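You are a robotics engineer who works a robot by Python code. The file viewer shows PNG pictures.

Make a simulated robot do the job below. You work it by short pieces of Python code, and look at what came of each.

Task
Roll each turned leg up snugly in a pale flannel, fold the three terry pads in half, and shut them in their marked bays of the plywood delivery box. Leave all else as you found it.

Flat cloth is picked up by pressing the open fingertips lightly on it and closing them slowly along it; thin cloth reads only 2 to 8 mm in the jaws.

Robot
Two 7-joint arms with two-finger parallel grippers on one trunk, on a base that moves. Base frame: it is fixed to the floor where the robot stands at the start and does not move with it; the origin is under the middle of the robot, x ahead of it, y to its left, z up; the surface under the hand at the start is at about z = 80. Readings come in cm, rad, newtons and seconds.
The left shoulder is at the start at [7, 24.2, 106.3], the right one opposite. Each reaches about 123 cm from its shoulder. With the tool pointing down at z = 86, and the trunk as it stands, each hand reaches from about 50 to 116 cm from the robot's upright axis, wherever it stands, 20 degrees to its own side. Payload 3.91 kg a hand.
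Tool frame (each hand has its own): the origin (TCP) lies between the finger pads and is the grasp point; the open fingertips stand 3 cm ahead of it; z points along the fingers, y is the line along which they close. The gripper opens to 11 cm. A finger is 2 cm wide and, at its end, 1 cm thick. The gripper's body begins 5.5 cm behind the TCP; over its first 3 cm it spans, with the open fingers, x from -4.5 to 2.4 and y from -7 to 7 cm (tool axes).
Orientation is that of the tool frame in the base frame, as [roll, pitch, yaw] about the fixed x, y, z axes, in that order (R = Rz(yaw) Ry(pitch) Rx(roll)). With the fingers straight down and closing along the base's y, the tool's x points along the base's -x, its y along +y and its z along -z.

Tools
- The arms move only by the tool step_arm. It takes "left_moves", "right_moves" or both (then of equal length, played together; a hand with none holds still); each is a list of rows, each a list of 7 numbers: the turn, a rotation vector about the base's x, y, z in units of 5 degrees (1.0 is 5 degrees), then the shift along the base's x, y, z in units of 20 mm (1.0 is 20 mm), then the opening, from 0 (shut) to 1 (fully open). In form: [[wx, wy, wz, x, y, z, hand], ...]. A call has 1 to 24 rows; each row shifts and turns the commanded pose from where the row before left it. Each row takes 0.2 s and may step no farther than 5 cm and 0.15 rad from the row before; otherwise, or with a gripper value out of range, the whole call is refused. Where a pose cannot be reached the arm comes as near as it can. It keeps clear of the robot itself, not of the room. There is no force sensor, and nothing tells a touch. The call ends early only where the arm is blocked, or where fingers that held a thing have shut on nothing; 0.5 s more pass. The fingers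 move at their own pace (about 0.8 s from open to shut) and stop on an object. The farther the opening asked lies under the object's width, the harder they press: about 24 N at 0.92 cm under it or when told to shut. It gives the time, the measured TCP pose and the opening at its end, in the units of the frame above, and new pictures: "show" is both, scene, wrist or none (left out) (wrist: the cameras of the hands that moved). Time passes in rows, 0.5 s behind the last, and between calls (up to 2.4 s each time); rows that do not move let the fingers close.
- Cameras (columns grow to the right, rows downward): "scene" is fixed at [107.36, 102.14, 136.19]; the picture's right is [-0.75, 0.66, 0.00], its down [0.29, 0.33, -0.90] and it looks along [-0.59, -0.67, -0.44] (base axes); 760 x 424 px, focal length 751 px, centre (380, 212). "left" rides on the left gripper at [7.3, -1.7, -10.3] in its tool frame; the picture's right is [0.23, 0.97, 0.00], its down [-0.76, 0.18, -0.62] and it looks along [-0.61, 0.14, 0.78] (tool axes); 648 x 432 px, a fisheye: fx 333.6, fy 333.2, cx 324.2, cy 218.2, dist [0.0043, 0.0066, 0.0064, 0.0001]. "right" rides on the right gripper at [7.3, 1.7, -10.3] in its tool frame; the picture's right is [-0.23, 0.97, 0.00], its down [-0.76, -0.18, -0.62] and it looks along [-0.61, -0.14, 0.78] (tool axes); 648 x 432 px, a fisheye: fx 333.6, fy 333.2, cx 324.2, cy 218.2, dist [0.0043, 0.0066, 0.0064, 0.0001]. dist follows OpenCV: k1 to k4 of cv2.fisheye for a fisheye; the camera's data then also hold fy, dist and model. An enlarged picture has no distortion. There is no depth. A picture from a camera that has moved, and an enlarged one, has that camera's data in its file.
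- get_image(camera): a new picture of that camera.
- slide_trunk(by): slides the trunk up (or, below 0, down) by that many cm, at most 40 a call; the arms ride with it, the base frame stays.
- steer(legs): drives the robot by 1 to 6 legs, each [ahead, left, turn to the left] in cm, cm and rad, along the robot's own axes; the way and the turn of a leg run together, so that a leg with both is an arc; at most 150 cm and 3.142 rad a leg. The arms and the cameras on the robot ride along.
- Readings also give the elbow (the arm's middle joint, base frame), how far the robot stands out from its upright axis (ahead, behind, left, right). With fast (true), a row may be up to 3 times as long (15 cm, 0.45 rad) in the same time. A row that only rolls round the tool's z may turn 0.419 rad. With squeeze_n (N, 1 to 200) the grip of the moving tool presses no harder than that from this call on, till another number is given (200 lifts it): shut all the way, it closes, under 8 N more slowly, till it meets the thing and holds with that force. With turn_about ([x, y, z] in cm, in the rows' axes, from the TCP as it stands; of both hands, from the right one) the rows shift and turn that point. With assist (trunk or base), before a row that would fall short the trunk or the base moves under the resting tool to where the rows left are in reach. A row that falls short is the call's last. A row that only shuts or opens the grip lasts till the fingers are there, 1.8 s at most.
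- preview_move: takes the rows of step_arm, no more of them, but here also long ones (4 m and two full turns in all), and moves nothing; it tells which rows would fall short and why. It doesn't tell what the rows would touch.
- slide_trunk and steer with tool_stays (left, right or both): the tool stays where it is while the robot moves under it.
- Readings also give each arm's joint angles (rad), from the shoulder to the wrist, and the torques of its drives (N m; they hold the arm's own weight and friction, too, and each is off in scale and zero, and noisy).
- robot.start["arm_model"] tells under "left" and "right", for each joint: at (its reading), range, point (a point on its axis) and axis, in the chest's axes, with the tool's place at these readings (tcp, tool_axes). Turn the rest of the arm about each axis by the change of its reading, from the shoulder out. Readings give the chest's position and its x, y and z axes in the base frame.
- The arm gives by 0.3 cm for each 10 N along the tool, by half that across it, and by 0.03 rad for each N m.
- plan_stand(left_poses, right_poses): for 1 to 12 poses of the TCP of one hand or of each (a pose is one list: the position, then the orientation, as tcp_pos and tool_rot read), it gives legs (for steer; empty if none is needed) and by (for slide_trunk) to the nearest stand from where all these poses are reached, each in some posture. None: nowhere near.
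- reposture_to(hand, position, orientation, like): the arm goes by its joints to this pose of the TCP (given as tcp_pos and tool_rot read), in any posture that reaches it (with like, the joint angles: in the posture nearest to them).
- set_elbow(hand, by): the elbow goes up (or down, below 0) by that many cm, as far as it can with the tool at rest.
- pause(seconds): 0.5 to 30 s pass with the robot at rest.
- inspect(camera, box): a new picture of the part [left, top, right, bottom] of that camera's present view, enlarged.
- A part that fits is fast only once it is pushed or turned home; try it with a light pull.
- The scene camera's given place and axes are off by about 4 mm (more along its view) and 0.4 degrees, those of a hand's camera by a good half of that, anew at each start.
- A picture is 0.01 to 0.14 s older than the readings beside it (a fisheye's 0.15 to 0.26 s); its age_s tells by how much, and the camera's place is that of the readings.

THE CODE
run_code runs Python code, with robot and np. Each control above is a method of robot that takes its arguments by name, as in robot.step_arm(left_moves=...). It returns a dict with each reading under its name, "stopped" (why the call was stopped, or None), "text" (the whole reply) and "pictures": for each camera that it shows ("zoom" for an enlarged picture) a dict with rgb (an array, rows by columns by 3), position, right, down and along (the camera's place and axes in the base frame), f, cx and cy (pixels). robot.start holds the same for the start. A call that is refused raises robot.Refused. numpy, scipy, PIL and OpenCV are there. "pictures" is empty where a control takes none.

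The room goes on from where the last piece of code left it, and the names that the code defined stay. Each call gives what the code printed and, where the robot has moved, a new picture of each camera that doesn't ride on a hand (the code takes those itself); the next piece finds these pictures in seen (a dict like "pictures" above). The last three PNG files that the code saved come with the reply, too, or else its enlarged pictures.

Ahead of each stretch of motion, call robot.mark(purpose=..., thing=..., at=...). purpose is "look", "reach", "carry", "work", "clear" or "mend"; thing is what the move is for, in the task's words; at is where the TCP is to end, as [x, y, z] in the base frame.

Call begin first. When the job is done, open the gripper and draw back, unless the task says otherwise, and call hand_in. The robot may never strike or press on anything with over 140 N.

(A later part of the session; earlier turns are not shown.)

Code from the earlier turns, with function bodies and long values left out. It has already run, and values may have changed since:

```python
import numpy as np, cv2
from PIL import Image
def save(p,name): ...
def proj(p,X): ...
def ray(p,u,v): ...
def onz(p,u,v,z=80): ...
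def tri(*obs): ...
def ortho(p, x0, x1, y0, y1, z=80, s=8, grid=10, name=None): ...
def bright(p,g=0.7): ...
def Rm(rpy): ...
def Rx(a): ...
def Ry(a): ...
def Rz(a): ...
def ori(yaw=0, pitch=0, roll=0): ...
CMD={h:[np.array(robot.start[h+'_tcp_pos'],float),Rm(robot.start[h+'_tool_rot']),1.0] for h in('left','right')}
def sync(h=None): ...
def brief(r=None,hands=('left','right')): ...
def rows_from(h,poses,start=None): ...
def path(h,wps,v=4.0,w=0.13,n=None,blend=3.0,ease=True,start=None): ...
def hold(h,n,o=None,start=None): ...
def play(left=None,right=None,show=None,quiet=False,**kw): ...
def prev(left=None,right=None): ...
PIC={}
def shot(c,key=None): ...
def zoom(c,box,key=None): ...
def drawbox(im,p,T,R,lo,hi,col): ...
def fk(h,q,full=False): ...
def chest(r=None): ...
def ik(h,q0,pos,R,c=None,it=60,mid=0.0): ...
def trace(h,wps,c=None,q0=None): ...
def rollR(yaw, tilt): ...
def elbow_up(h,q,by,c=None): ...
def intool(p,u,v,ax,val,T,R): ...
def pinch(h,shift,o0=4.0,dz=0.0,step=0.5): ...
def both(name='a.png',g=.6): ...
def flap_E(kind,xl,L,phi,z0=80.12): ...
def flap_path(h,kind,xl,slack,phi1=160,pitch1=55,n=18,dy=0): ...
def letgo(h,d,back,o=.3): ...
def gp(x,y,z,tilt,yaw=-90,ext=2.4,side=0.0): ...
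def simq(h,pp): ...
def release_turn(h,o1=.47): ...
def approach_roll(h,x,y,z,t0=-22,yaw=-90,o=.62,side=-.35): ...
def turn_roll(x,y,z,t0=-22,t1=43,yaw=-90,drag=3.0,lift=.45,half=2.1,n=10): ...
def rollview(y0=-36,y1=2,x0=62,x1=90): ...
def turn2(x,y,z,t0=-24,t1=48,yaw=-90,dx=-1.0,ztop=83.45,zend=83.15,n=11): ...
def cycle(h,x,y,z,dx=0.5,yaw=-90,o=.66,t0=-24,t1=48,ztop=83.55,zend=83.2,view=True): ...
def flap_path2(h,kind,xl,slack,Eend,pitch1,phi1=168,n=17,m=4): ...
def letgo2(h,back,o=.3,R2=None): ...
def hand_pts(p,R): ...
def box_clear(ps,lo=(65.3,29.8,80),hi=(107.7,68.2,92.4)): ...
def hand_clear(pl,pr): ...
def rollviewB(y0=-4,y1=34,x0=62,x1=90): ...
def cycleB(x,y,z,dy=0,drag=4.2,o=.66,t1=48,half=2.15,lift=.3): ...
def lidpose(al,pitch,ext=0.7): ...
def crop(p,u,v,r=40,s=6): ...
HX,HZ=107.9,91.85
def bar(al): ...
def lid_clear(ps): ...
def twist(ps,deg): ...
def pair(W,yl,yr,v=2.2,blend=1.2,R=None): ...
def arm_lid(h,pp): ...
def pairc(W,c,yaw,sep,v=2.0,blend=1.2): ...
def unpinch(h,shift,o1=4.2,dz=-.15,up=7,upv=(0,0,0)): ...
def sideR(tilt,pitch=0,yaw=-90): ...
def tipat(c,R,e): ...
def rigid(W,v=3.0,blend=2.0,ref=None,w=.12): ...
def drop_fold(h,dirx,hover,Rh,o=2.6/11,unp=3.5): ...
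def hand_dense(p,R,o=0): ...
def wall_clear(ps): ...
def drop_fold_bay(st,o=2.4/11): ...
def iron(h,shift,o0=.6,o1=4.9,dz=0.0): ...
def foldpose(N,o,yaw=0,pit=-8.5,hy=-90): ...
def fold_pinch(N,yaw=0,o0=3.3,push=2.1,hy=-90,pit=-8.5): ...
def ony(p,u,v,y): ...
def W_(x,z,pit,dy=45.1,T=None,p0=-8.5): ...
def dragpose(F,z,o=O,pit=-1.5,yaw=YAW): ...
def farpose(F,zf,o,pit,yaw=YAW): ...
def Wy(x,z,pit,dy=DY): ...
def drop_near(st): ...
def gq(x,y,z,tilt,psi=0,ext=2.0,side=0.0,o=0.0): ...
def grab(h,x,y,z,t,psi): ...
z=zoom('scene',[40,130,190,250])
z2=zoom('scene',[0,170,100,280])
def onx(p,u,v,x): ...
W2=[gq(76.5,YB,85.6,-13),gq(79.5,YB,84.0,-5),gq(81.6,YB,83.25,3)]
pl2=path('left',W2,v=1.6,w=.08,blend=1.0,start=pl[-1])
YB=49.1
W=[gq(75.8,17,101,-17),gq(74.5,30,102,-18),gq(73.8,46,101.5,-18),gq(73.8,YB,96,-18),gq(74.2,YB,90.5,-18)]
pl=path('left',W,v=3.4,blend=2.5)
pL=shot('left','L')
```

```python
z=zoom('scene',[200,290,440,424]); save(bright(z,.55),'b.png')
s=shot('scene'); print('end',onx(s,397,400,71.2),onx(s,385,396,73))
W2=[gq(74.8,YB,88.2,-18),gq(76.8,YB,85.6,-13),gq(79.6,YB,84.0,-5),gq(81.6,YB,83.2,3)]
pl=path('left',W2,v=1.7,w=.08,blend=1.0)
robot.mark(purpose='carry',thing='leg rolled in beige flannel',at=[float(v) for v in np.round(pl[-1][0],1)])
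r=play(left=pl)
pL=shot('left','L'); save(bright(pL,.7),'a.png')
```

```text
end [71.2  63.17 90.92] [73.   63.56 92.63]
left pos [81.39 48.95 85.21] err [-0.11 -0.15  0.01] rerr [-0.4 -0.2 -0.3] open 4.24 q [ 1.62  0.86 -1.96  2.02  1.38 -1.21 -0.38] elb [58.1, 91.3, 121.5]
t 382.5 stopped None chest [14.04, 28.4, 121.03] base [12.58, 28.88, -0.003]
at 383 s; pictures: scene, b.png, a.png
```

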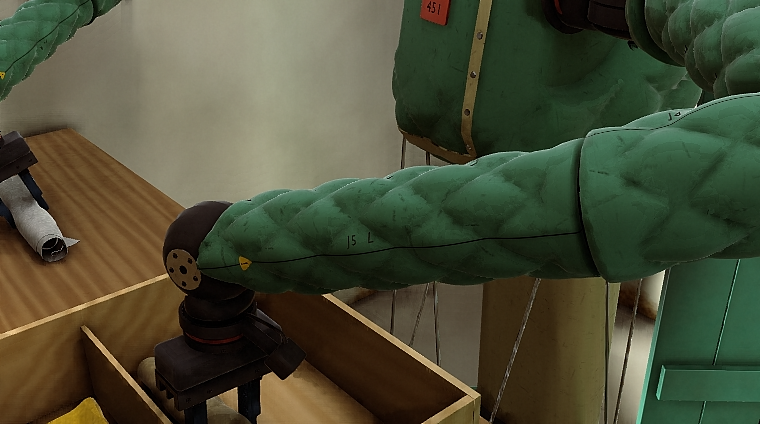

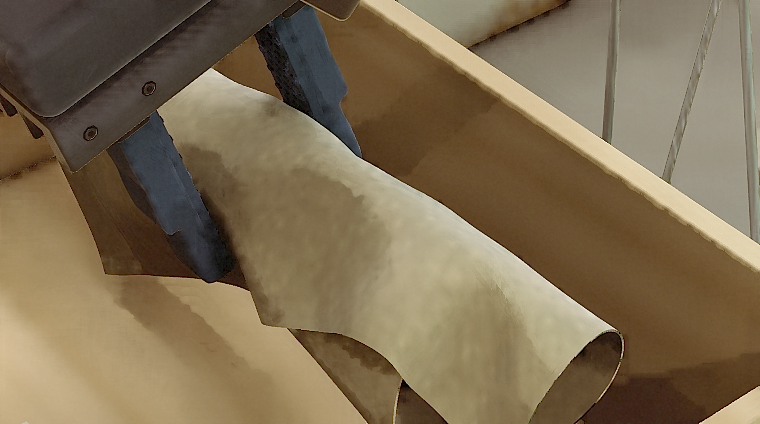

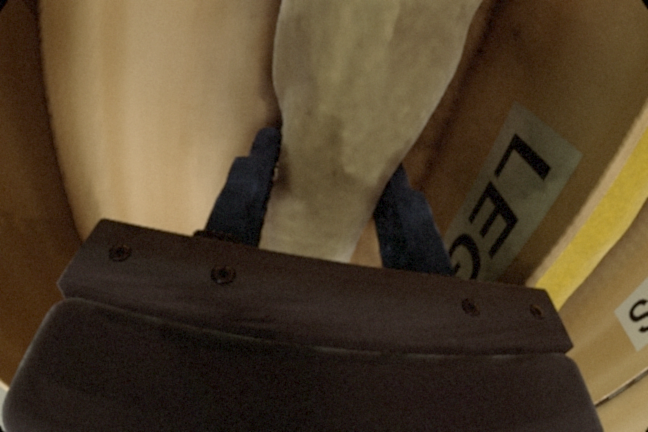

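```python
p,R,_=CMD['left']
pl=[(p+[0,0,-.08],R,0.0),(p+[0,0,-.08],R,.5),(p+[0,0,-.05],R,.63),(p,R,.63)]
print(wall_clear(pl))
robot.mark(purpose='clear',thing='leg rolled in beige flannel',at=[float(v) for v in np.round(p,1)])
r=play(left=pl)
pL=shot('left','L'); save(bright(pL,.55),'a.png')
```

```text
{'front': 8.8, 'back': 19.4, 'right': 13.6, 'left': 8.9, 'div': 0.6}
left pos [81.4  48.96 85.13] err [-0.1  -0.14 -0.07] rerr [-0.3 -0.1 -0.3] open 6.95 q [ 1.62  0.86 -1.96  2.02  1.38 -1.21 -0.38] elb [58.2, 91.3, 121.5]
t 383.8 stopped None chest [14.04, 28.4, 121.03] base [12.58, 28.88, -0.003]
at 384 s; pictures: scene, a.png
```

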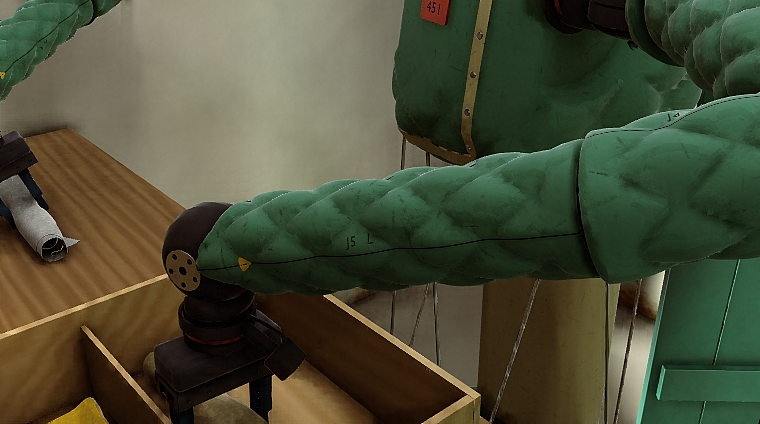

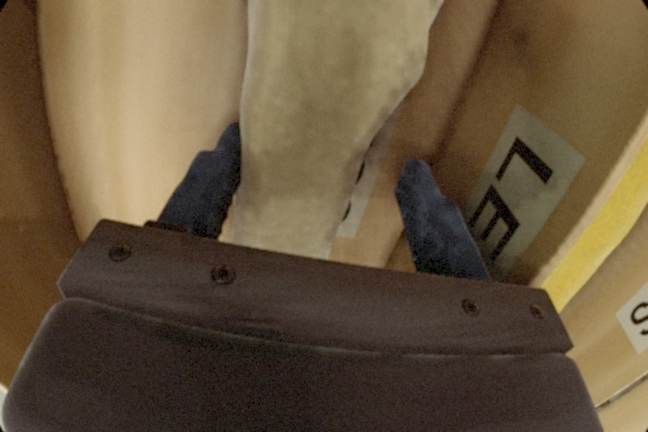

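```python
p,R,_=CMD['left']
pl=[(p+[-.5,0,.05],R,.66),(p+[-1.0,0,.3],R,.7),(p+[-1.3,0,.9],R,.72)]
print(wall_clear(pl))
robot.mark(purpose='clear',thing='leg rolled in beige flannel',at=[float(v) for v in np.round(pl[-1][0],1)])
r=play(left=pl)
pL=shot('left','L'); save(bright(pL,.55),'a.png')
```

```text
{'front': 7.6, 'back': 19.9, 'right': 13.6, 'left': 8.9, 'div': 1.0}
left pos [80.1  48.97 86.03] err [-0.1  -0.13 -0.07] rerr [-0.2 -0.  -0.4] open 7.96 q [ 1.64  0.87 -1.97  2.05  1.38 -1.21 -0.36] elb [57.7, 91.7, 122.3]
t 385.0 stopped None chest [14.04, 28.41, 121.11] base [12.58, 28.88, -0.003]
at 385 s; pictures: scene, a.png
```

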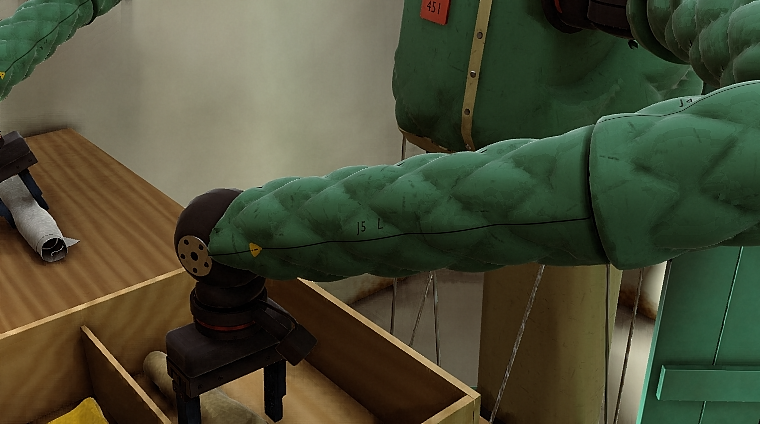

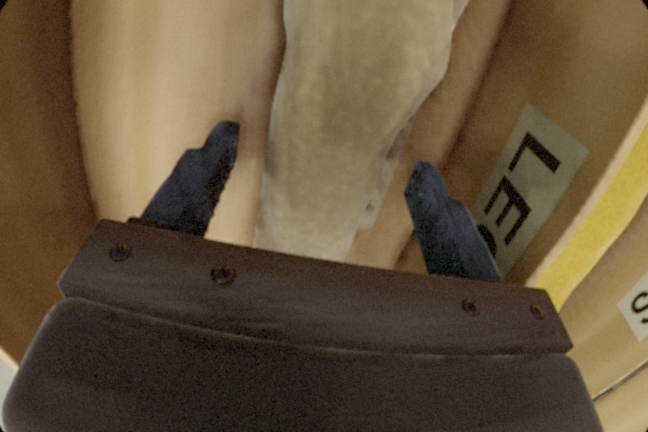

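```python
p,R,_=CMD['left']
pl=path('left',[(p+[0,0,7],R,.72),((82,55,107),rollR(-90,5),.6)],v=3.2,blend=2.5,n=8)
pr=path('right',[gq(78.7,-18.0,86,-18,-3),gq(76.8,-16,98,-20,0)],v=2.4,blend=1.5,n=8)
print(wall_clear(pl))
robot.mark(purpose='carry',thing='leg rolled in white flannel',at=[float(v) for v in np.round(pr[-1][0],1)])
r=play(left=pl,right=pr)
pL,pR=both('a.png')
z=zoom('scene',[0,80,130,220]); save(bright(z,.55),'b.png')
```

```text
{'front': 7.7, 'back': 20.8, 'right': 13.7, 'left': 9.9, 'div': 1.4}
left pos [ 81.88  54.82 106.99] err [-0.12 -0.18 -0.01] rerr [-0.2 -0.1  0.1] open 6.55 q [ 1.88  1.   -1.84  2.07  1.63 -1.44 -0.51] elb [51.1, 96.3, 130.1]
right pos [ 77.35 -16.13  99.87] err [-0.13 -0.13 -0.01] rerr [ 0.2 -0.1  0.2] open 4.16 q [ 1.5   1.22 -1.54  1.91 -1.38  1.81 -0.86] elb [42.1, -45.1, 119.7]
t 387.0 stopped None chest [13.97, 28.46, 121.08] base [12.58, 28.87, -0.003]
at 387 s; pictures: scene, a.png, b.png
```

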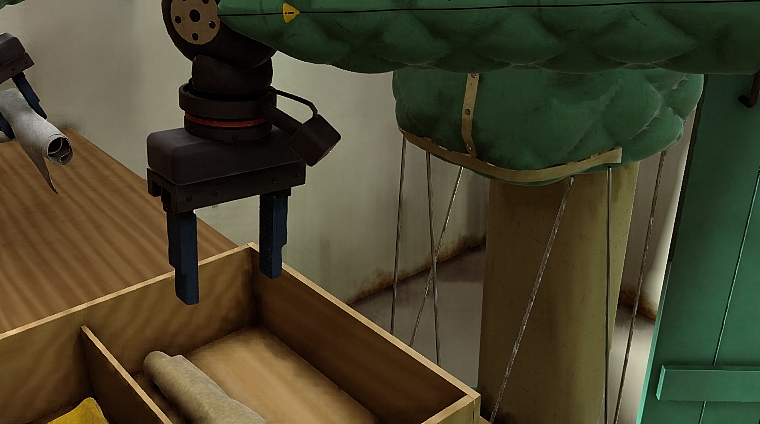

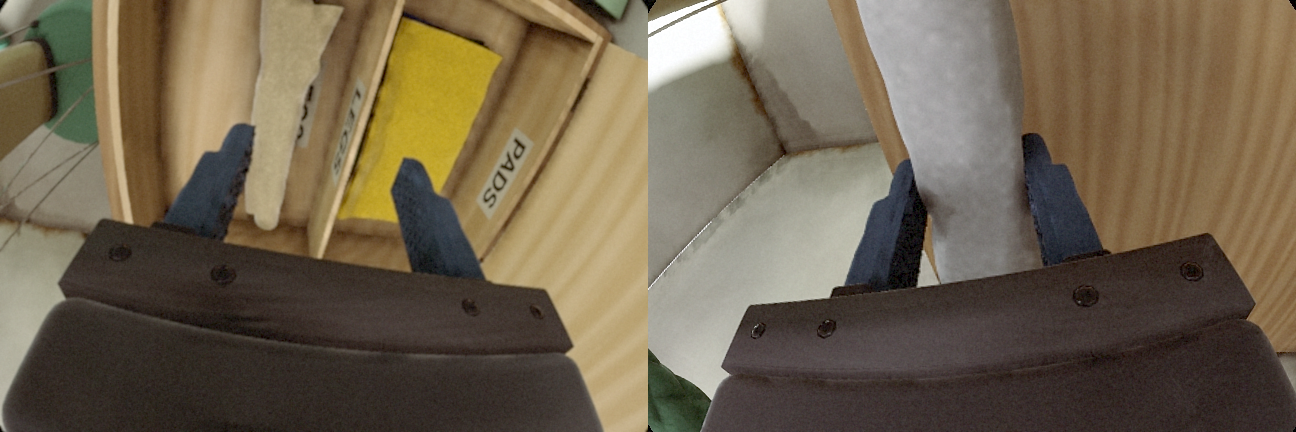

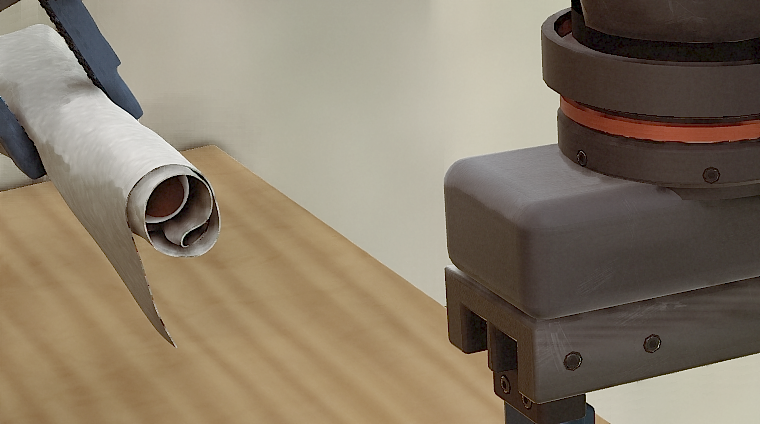

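```python
PIC['LB']=pL
a=ortho(pL,63,92,28,70,z=83,s=20,grid=5); save(bright({'rgb':a},.7),'a.png')
z1=zoom('left',[240,0,370,130]); save(bright(z1,.7),'b.png')
print('A tail',onx(z,176,347,78.5),onx(z,176,347,79.5),'end',onx(z,175,210,76.8))
```

```text
A tail [78.5   0.74 91.67] [79.5   4.25 93.21] end [76.8  -1.01 97.49]
at 387 s; pictures: a.png, b.png
```

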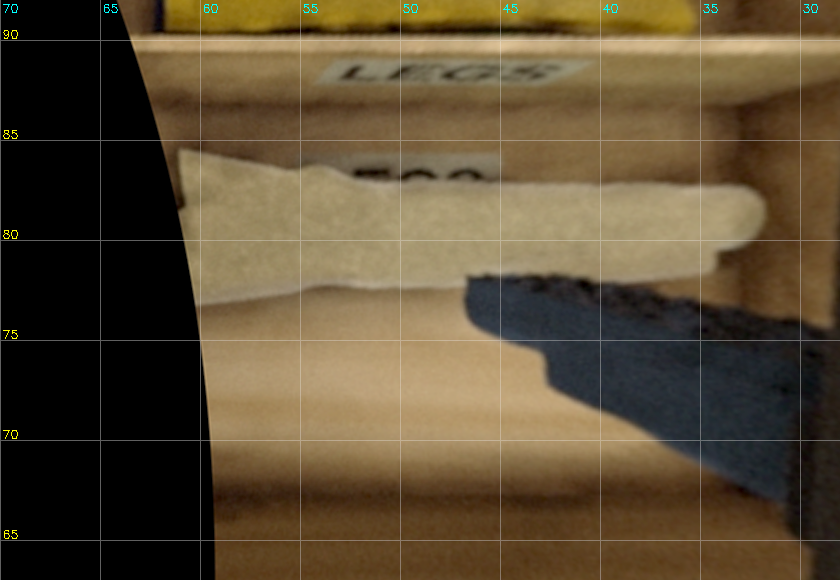

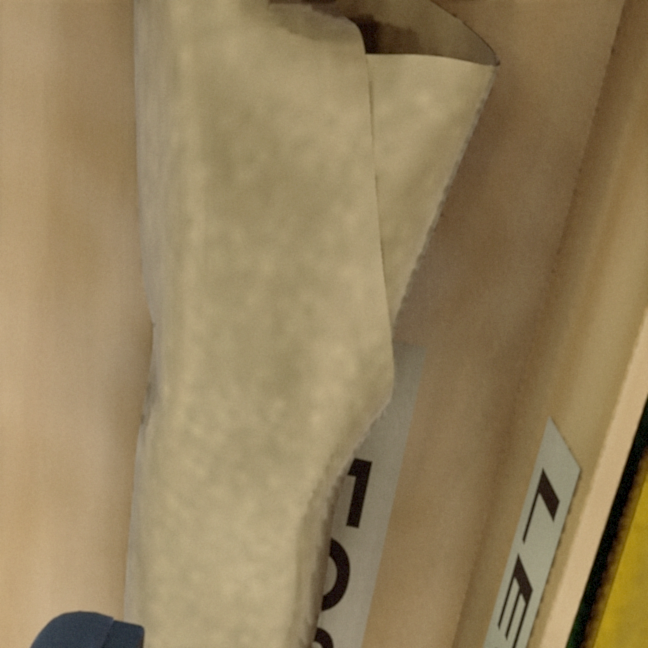

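```python
YA=48.7
pr=path('right',[gq(75.5,0,101,-20),gq(73.5,28,101.8,-20,2),gq(72,45.5,101,-20,6),gq(71.6,YA,95.5,-20,8),gq(71.4,YA,89.8,-20,8)],v=4.0,blend=2.5)
RH=rollR(-90,9)
pl=path('left',[((92,54,126),RH,.4),((104,50.5,141),RH,.22)],v=4.0,blend=4,n=13)
plf=pl+[pl[-1]]*(len(pr)-len(pl))
pr2=path('right',[gq(71.7,YA,87.6,-20,7),gq(72.7,YA,85.2,-15,1),gq(73.2,YA,83.15,-8,-2)],v=1.3,w=.06,blend=1.0,start=pr[-1])
o39=lambda ps:[(p,R,.39) for p,R,o in ps]
print(len(pr),wall_clear(o39(pr)),wall_clear(o39(pr2)),wall_clear([(pr2[-1][0],pr2[-1][1],.6)]),hand_clear(plf,pr),lid_clear(pl),arm_lid('left',pl))
r=prev(plf,pr); simq('left',pl); simq('right',pr+pr2)
```

```text
20 {'front': 1.9, 'back': 26.2, 'right': 7.9, 'left': 10.8, 'div': 8.6} {'front': 1.9, 'back': 25.1, 'right': 13.1, 'left': 9.3, 'div': 6.5} {'front': 1.9, 'back': 25.8, 'right': 13.1, 'left': 9.3, 'div': 6.6} 20.2 4.7 (np.float64(18.6), np.float64(30.3))
every row is in reach
left q [ 2.09  0.56 -1.7   1.22  1.84 -1.73 -0.91] elbow [ 62.  78. 144.] min [ 52.  78. 131.] max [ 62.  95. 144.] wrist [101.  51. 160.] e 0.00
right q [ 1.39  0.15 -1.7   1.72 -1.63  1.44  0.03] elbow [ 73.  -1. 111.] min [ 44. -45. 111.] max [ 74.  -0. 119.] wrist [ 76.  49. 104.] e 0.00
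at 387 s; pictures: scene
```

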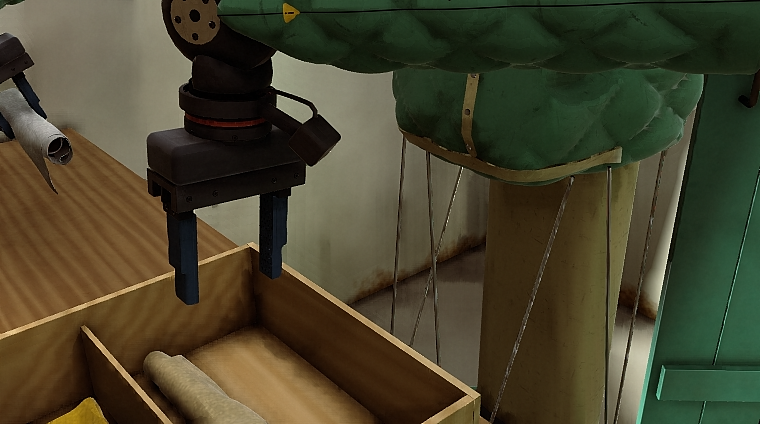

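```python
pr=path('right',[gq(75.5,0,101,-20),gq(73.5,28,101.8,-20,2),gq(72.2,45.5,101,-20,5),gq(71.9,YA,95.5,-20,7)],v=4.0,blend=2.5)
robot.mark(purpose='carry',thing='leg rolled in white flannel',at=[float(v) for v in np.round(pr[-1][0],1)])
r=play(left=pl,right=pr)
pL,pR=both('a.png')
z=zoom('scene',[220,240,480,424]); save(bright(z,.6),'b.png')
```

```text
left pos [103.9   50.35 140.91] err [-0.1  -0.15 -0.09] rerr [-0.1 -0.2 -0.3] open 2.58 q [ 2.1   0.57 -1.69  1.26  1.84 -1.74 -0.88] elb [61.3, 78.7, 144.8]
right pos [72.49 48.72 97.44] err [-0.09 -0.06  0.06] rerr [ 0.2 -0.1 -0.2] open 4.16 q [ 1.5   0.16 -1.58  1.73 -1.31  1.59 -0.12] elb [73.8, -0.8, 117.1]
t 392.2 stopped None chest [14.33, 28.85, 121.02] base [12.58, 28.88, -0.003]
at 392 s; pictures: scene, a.png, b.png
```

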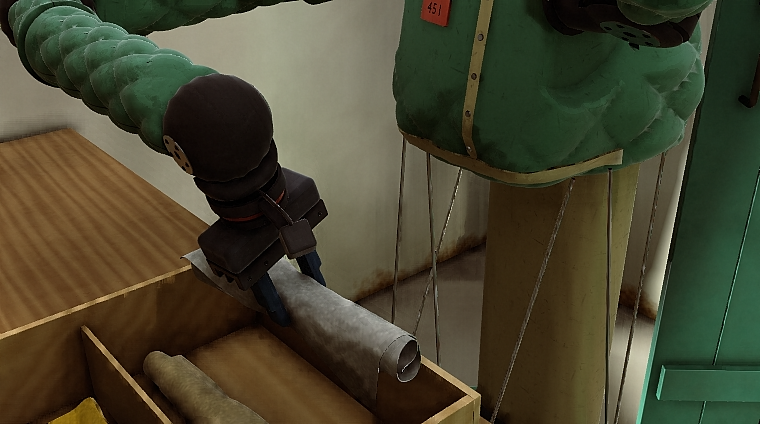

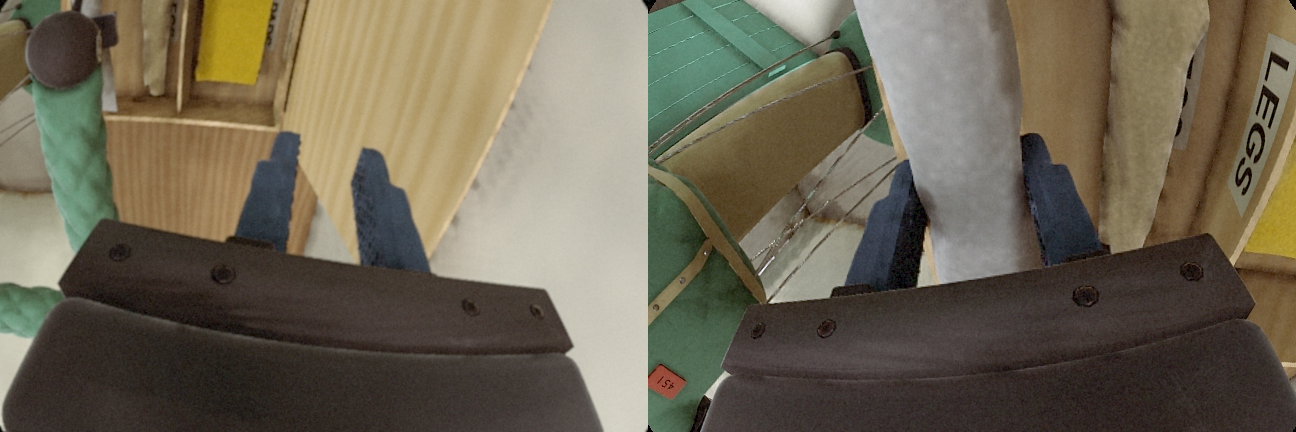

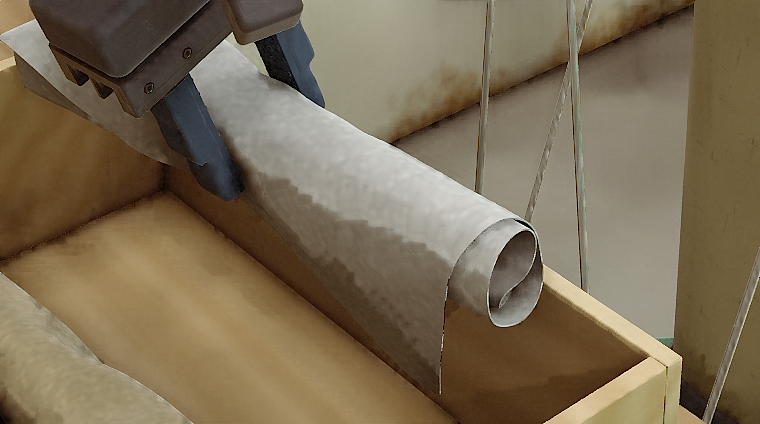

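```python
print('foot end',onz(z,515,275,95.0),onz(z,515,275,94.3),onx(z,515,275,70.0),'near side',onz(z,543,270,94.5),'tail',onx(z,440,394,72.0),onx(z,440,394,71.0))
print('wall corner',onz(z,668,362,91.7),onz(z,590,310,91.7))
z3=zoom('scene',[160,220,290,330]); save(bright(z3,.6),'a.png')
z4=zoom('left',[70,0,200,140]); save(bright(z4,.7),'b.png')
```

```text
foot end [70.06 63.38 95.  ] [69.43 62.72 94.3 ] [70.   63.32 94.93] near side [68.57 63.4  94.5 ] tail [72.   61.2  88.81] [71.   60.04 87.47]
wall corner [66.33 68.13 91.7 ] [66.35 63.92 91.7 ]
at 392 s; pictures: a.png, b.png
```

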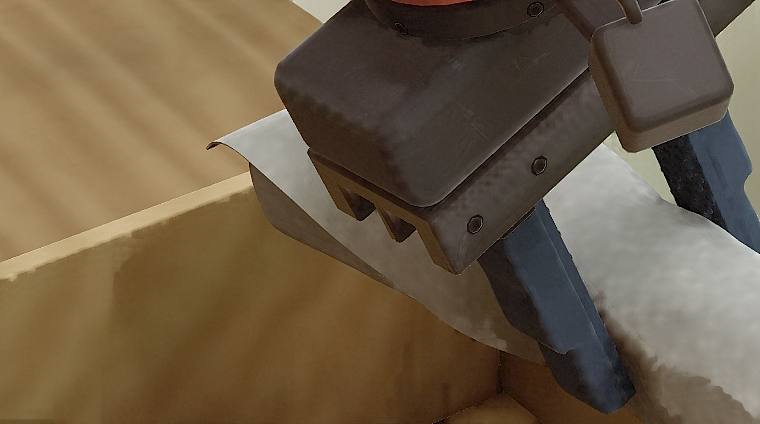

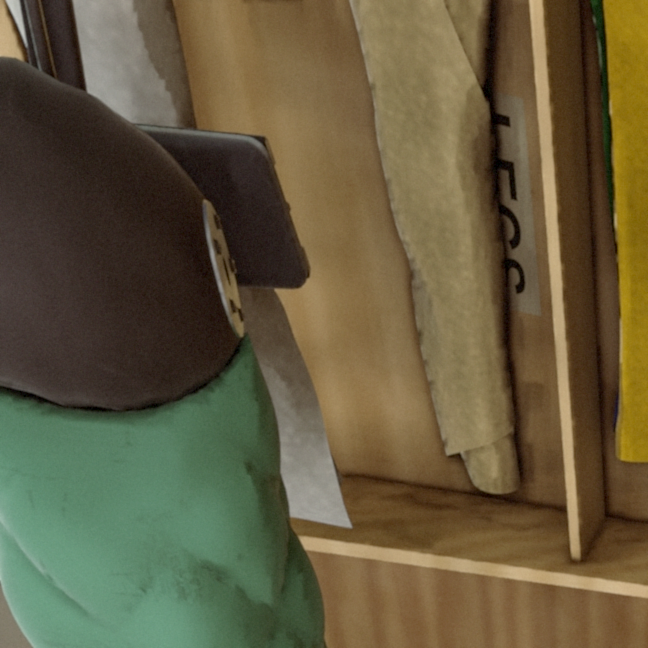

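```python
pr=path('right',[gq(71.4,YA,90.5,-20,10),gq(71.5,YA,87.6,-20,9.5),gq(72.5,YA,85.4,-19,2),gq(72.9,YA,83.9,-18,-2),gq(72.9,YA,83.12,-18,-2.5)],v=1.6,w=.06,blend=.8)
print(len(pr),wall_clear(o39(pr)))
robot.mark(purpose='carry',thing='leg rolled in white flannel',at=[float(v) for v in np.round(pr[-1][0],1)])
r=play(right=pr)
pL,pR=both('a.png')
z=zoom('scene',[160,280,420,424]); save(bright(z,.6),'b.png')
```

```text
10 {'front': 1.9, 'back': 24.0, 'right': 13.0, 'left': 9.2, 'div': 5.2}
right pos [73.41 48.64 85.2 ] err [-0.11 -0.03  0.18] rerr [-0.1  0.1 -0.1] open 4.16 q [ 1.38  0.17 -1.68  1.68 -1.47  1.46 -0.02] elb [72.8, -1.2, 110.5]
t 394.7 stopped None chest [14.28, 28.85, 121.03] base [12.58, 28.88, -0.003]
at 395 s; pictures: scene, a.png, b.png
```

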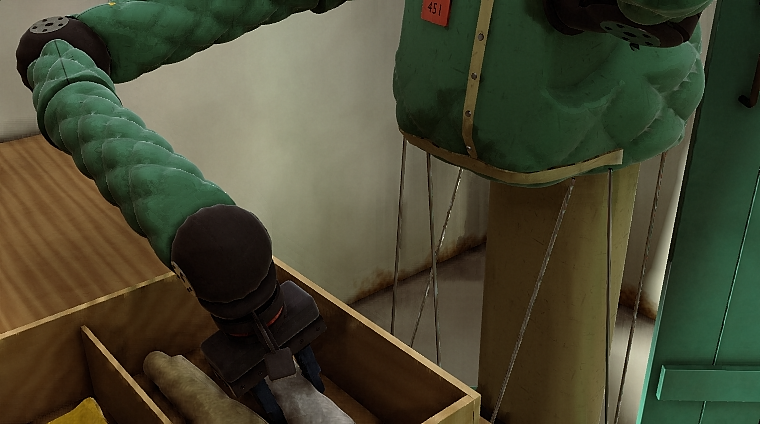

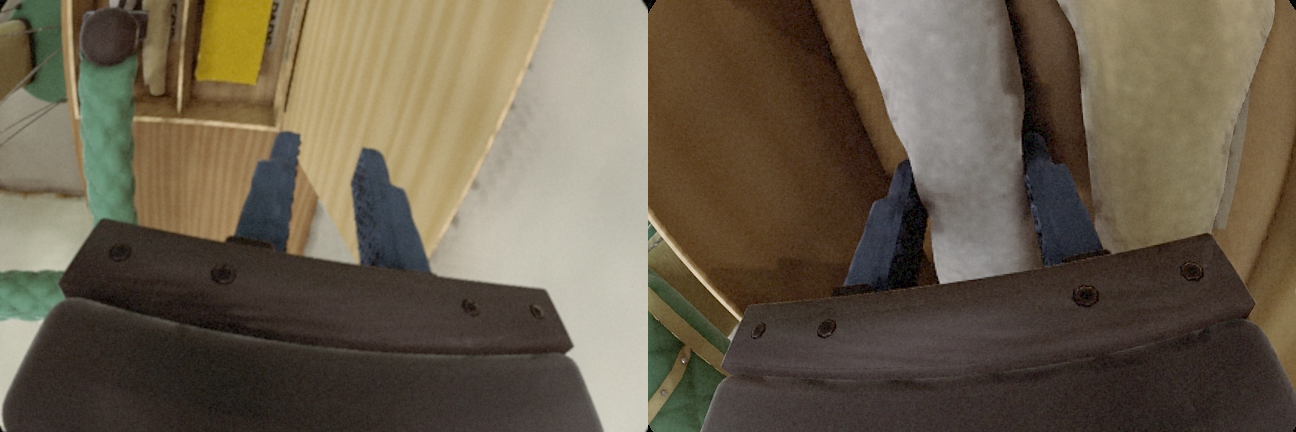

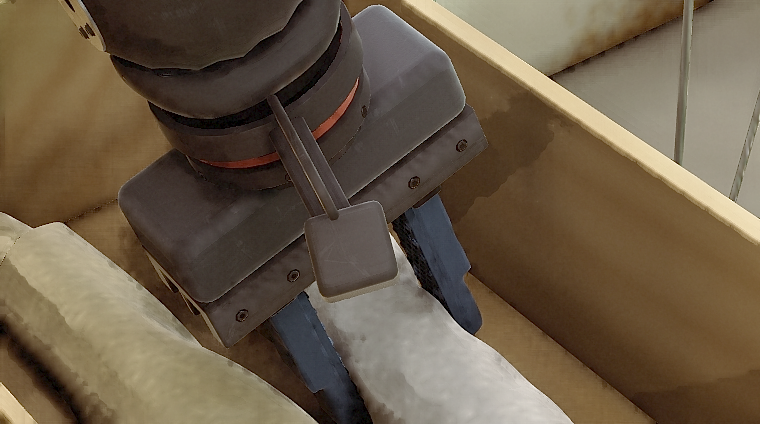

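```python
p,R,_=CMD['right']; p=p+[0,0,.15]
pr=[(p,R,.48),(p+[0,0,.1],R,.6),(p+[0,0,.15],R,.6)]
robot.mark(purpose='clear',thing='leg rolled in white flannel',at=[float(v) for v in np.round(p,1)])
r=play(right=pr)
pR=shot('right','R'); save(bright(pR,.55),'a.png')
```

```text
right pos [73.46 48.6  85.39] err [-0.06 -0.07  0.07] rerr [ 0.1  0.  -0.1] open 6.55 q [ 1.38  0.17 -1.68  1.69 -1.47  1.46 -0.02] elb [72.8, -1.3, 110.6]
t 395.6 stopped None chest [14.31, 28.87, 121.02] base [12.58, 28.88, -0.003]
at 396 s; pictures: scene, a.png
```

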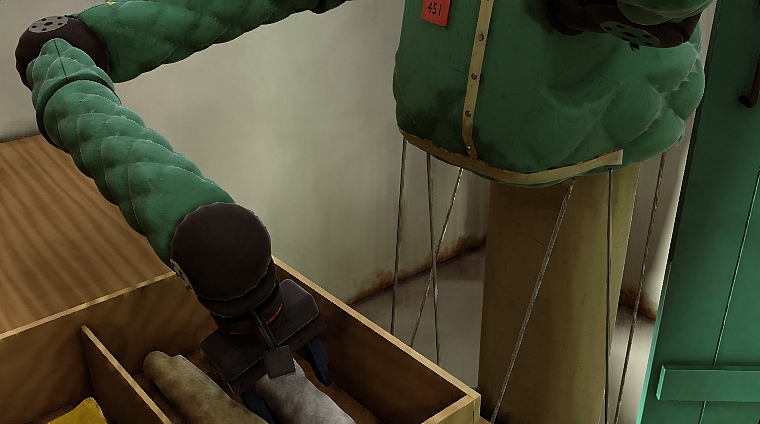

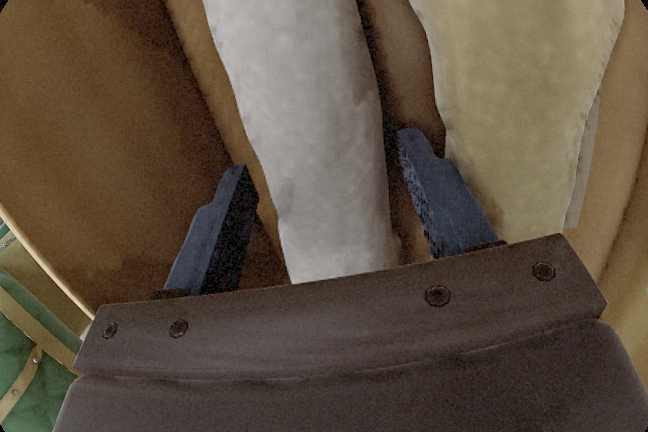

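```python
p,R,_=CMD['right']
pr=path('right',[(p-5*R[:,2],R,.6),((76,49,97),sideR(-5,-10),.66),((76.5,49.5,106),sideR(-22,0),.8)],v=3.0,w=.12,blend=2)
print(len(pr),wall_clear(pr)); simq('right',pr)
robot.mark(purpose='clear',thing='leg rolled in white flannel',at=[76.5,49.5,106])
r=play(right=pr)
pR=shot('right','R'); PIC['Rbay']=pR; save(bright(pR,.7),'a.png')
a=ortho(pR,63,110,28,70,z=83,s=18,grid=5); save(bright({'rgb':a},.7),'b.png')
```

```text
9 {'front': 2.8, 'back': 23.4, 'right': 13.0, 'left': 9.6, 'div': 5.3}
right q [ 1.53  0.28 -1.47  1.87 -1.59  1.28  0.01] elbow [ 73.  -7. 119.] min [ 73.  -7. 111.] max [ 74.  -1. 119.] wrist [ 76.  42. 124.] e 0.00
right pos [ 76.47  49.49 106.05] err [-0.03 -0.01  0.05] rerr [0.1 0.1 0. ] open 8.65 q [ 1.54  0.29 -1.47  1.89 -1.59  1.28  0.03] elb [72.8, -7.7, 119.6]
t 398.0 stopped None chest [14.32, 28.82, 121.05] base [12.58, 28.88, -0.003]
at 398 s; pictures: scene, a.png, b.png
```

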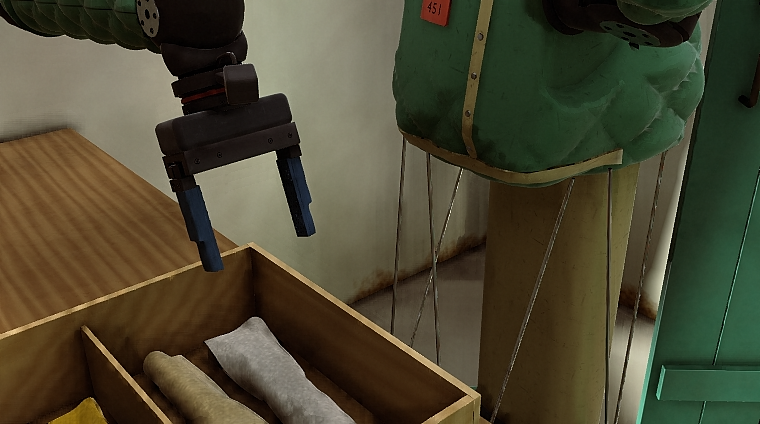

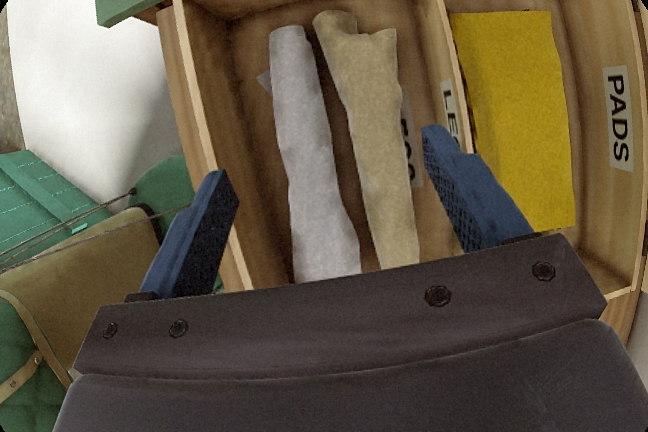

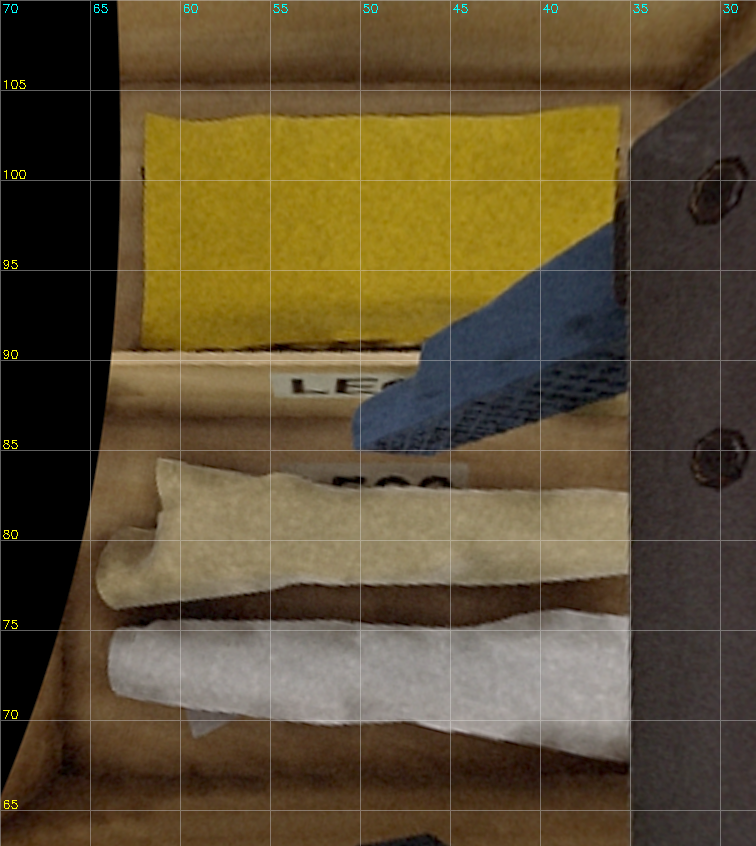

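```python
z1=zoom('right',[245,0,415,150]); save(bright(z1,.6),'a.png')
z2=zoom('scene',[130,300,370,424]); save(bright(z2,.6),'b.png')
z3=zoom('left',[60,0,290,135]); save(bright(z3,.7),'c.png')
```

```text
at 398 s; pictures: a.png, b.png, c.png
```

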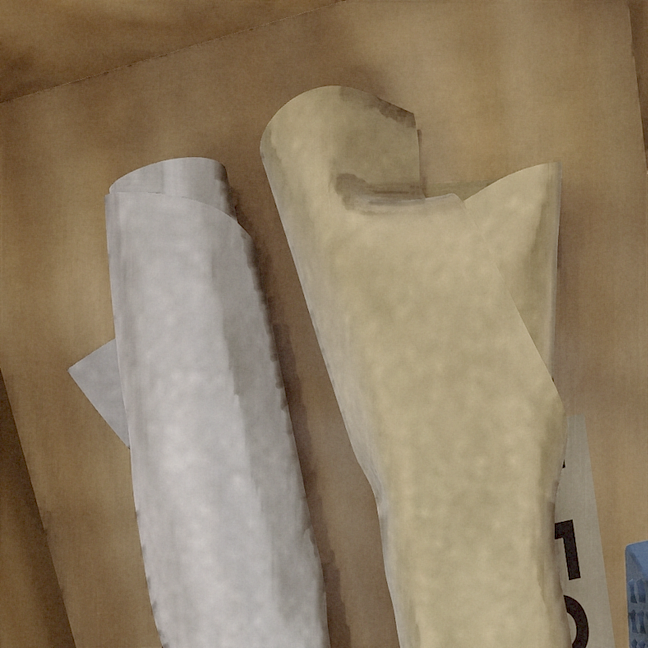

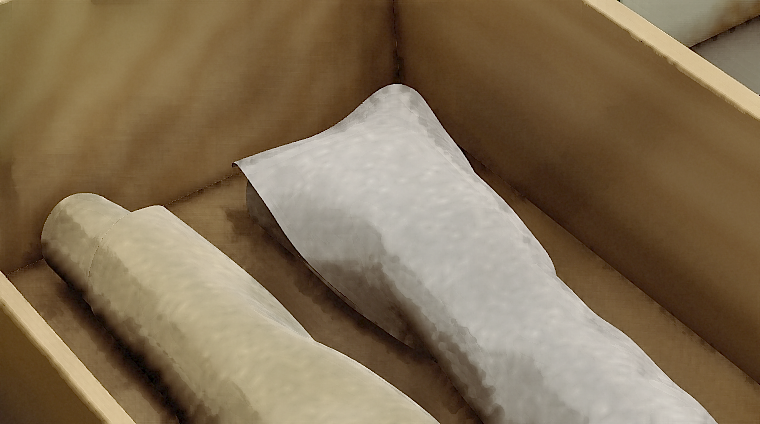

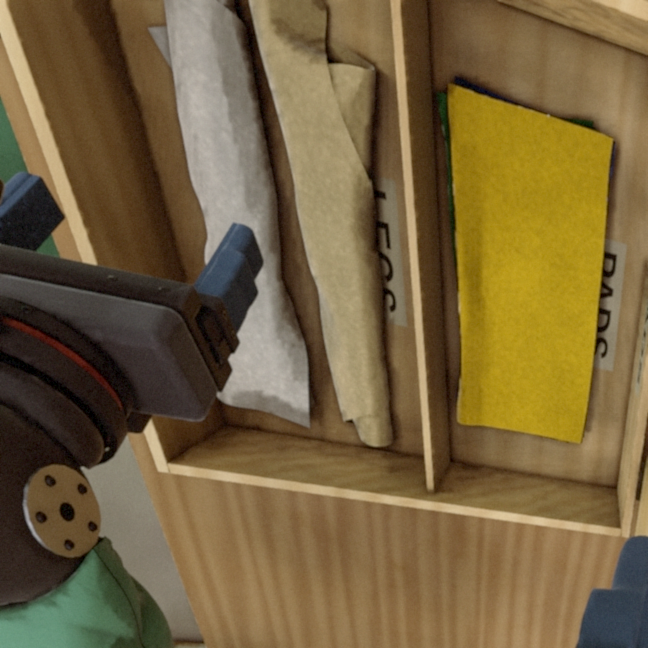

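```python
pH,RH=lidpose(95,9); pH=pH+[0,0,.15]; print(pH,bar(95))
pre=pH+[.5,0,0]-9.2*RH[:,2]
pl=path('left',[((110,49.6,141),RH,.21),(pre,RH,.19)],v=2.0,blend=2,n=12)
pr=path('right',[((73,28,109),sideR(-10,0),.9),((66,-2,112),sideR(0,5),1.0)],v=4.6,blend=4,n=13)
print(lid_clear(pl),arm_lid('left',pl),max(hand_dense(*q)[:,0].max() for q in pl)); simq('left',pl); simq('right',pr)
r=robot.preview_move(left_moves=rows_from('left',pl+[pl[-1]]),right_moves=rows_from('right',pr)); print(r['text'])
assert 'every row' in r['text']
robot.mark(purpose='reach',thing='lid of the delivery box',at=[float(v) for v in np.round(pre,1)])
r=play(left=pl,right=pr)
pL=shot('left','L'); save(bright(pL,.8),'a.png')
for y in(44,49.4,55): print(y,np.round(proj(pL,np.array([bar(95)[0],y,bar(95)[2]])),0))
```

```text
[115.54481475  49.4        130.6098396 ] [115.65431887  49.4        129.76845776]
1.9 (np.float64(16.7), np.float64(43.2)) 119.86889582428329
left q [ 2.02  0.36 -1.71  0.82  1.8  -1.72 -1.11] elbow [ 68.  68. 143.] min [ 63.  68. 143.] max [ 68.  78. 144.] wrist [112.  49. 158.] e 0.00
right q [ 1.7   1.24 -1.46  2.39 -1.46  1.66 -0.42] elbow [ 41. -46. 124.] min [ 41. -46. 120.] max [ 73.  -9. 124.] wrist [ 64.  -2. 131.] e 0.00
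every row is in reach
left pos [114.58  48.98 139.67] err [-0.03 -0.42 -0.03] rerr [-0.1 -0.1 -0.3] open 2.29 q [ 2.03  0.37 -1.71  0.85  1.8  -1.72 -1.1 ] elb [66.7, 68.8, 143.6]
right pos [ 65.9   -2.   112.09] err [-0.1   0.    0.09] rerr [ 0.  -0.   0.1] open 10.94 q [ 1.7   1.25 -1.45  2.4  -1.45  1.66 -0.41] elb [40.4, -45.8, 124.4]
t 401.8 stopped None chest [14.14, 28.33, 121.14] base [12.58, 28.87, -0.003]
44 [300. 174.]
49.4 [317. 103.]
55 [338.  17.]
at 402 s; pictures: scene, a.png
```

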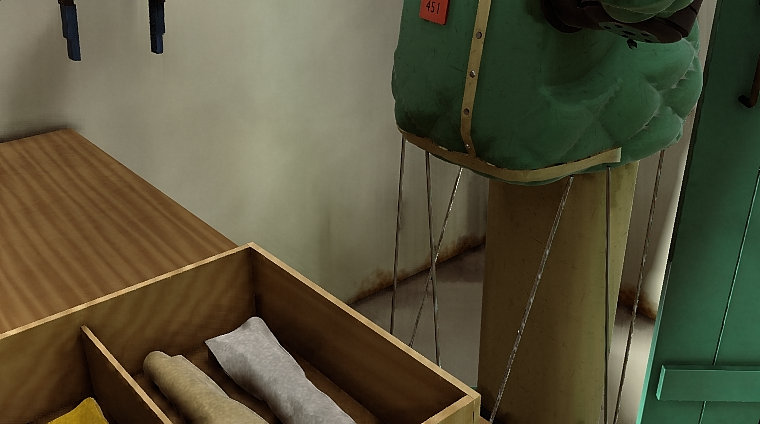

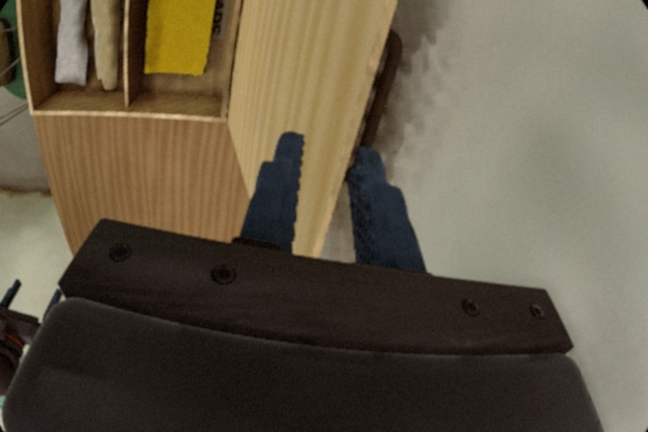

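```python
PIC['Llid']=pL
z1=zoom('left',[290,0,450,200]); save(bright(z1,.8),'a.png')
im=bright(pL,.8)['rgb'].copy()
for al,col in((95,(255,0,0)),(100,(0,255,0)),(105,(0,0,255)),(110,(255,255,0))):
    a=np.radians(al); u=np.array([-np.cos(a),0,np.sin(a)]); n=np.array([np.sin(a),0,np.cos(a)])
    for y in np.arange(44,55.1,1):
        b=bar(al).copy(); b[1]=y; q=proj(pL,b); cv2.circle(im,(int(q[0]),int(q[1])),1,col,-1)
    for y in np.arange(30.1,68,2):
        b=np.array([HX,y,HZ])+42.6*u; q=proj(pL,b)
        if np.isfinite(q).all(): cv2.drawMarker(im,(int(q[0]),int(q[1])),col,cv2.MARKER_CROSS,4)
    for s in np.arange(0,42.6,3):
        b=np.array([HX,30.1,HZ])+s*u; q=proj(pL,b); cv2.drawMarker(im,(int(q[0]),int(q[1])),col,cv2.MARKER_CROSS,3)
Image.fromarray(im).resize((1296,864)).save('b.png')
```

```text
at 402 s; pictures: a.png, b.png
```

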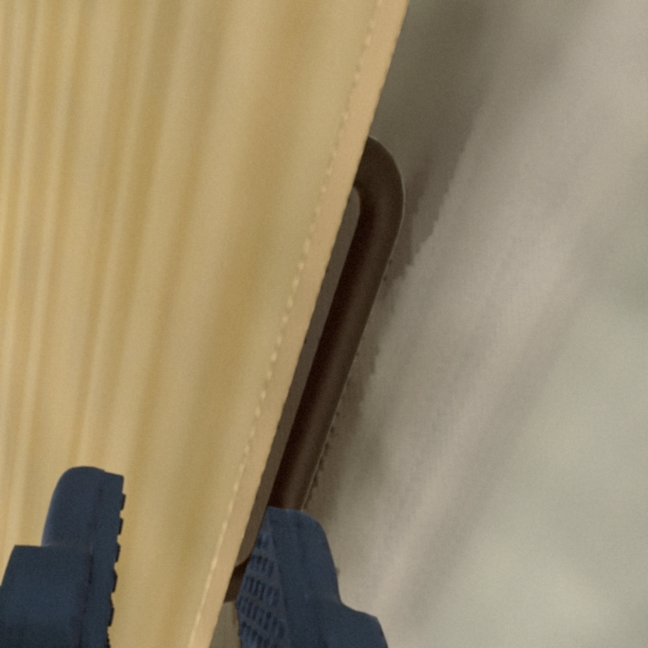

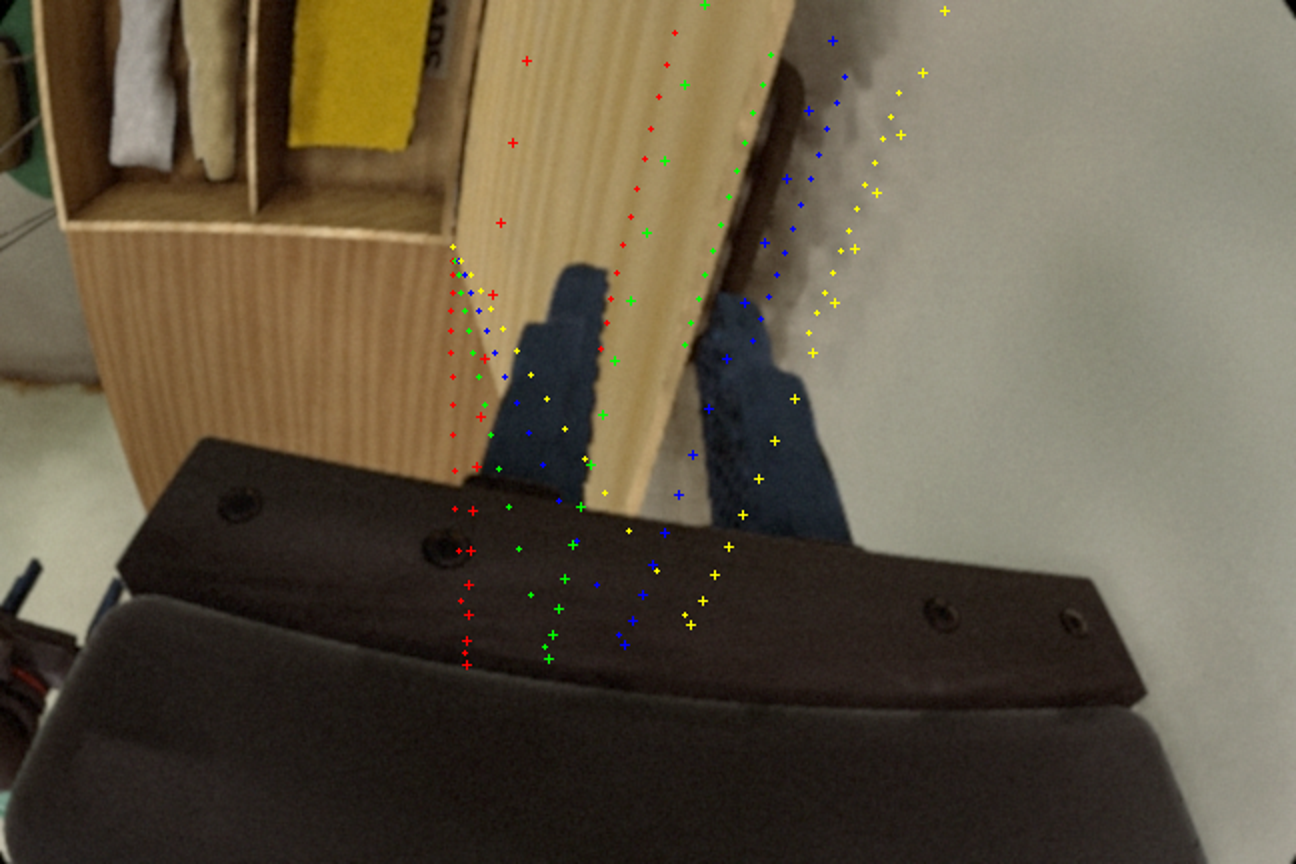

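```python
def lid_overlay(p,als=((95,(255,0,0)),(102.5,(0,0,255)))):
    im=np.ascontiguousarray(bright(p,.7)['rgb']).copy(); cnt=0
    for al,col in als:
        a=np.radians(al); u=np.array([-np.cos(a),0,np.sin(a)])
        P=[np.array([HX,y,HZ])+42.6*u for y in np.arange(30.1,68.3,2)]+[np.array([HX,y,HZ])+s*u for s in np.arange(0,42.6,2) for y in(30.1,68.2)]
        for b in P:
            if (b-p['position'])@p['along']<=1: continue
            q=proj(p,b)
            if np.isfinite(q).all() and 0<=q[0]<im.shape[1] and 0<=q[1]<im.shape[0]: cv2.circle(im,(int(q[0]),int(q[1])),2,col,-1); cnt+=1
    return im,cnt
ims=[]
for k,p in PIC.items():
    if p['rgb'].shape[:2]!=(432,648): continue
    im,c=lid_overlay(p); print(k,np.round(p['position']),c)
    if c>5 and k in('L7','R7','boxL','boxR','Ly','Ry','Rg','LB','Rbay','Ly2','Ry2'):
        cv2.putText(im,k,(10,420),0,1,(255,255,0),2); ims.append(im)
while len(ims)%2: ims.append(ims[0]*0)
Image.fromarray(np.vstack([np.hstack(ims[i:i+2]) for i in range(0,len(ims),2)])).save('a.png')
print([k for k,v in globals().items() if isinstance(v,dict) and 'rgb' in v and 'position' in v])
```

```text
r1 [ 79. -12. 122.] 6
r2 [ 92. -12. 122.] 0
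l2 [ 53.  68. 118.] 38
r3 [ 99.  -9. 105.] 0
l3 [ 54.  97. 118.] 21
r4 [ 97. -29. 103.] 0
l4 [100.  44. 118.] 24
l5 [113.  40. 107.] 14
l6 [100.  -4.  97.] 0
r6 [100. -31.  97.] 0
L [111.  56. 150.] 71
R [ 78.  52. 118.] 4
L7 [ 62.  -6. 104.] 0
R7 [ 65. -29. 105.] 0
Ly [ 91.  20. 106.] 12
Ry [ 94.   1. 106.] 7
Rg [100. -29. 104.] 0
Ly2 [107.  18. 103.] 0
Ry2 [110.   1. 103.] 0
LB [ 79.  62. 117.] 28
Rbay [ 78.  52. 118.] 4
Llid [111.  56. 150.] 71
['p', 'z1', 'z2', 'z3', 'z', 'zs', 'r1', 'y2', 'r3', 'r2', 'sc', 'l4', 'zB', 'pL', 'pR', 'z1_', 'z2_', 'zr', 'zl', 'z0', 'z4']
at 402 s; pictures: a.png
```

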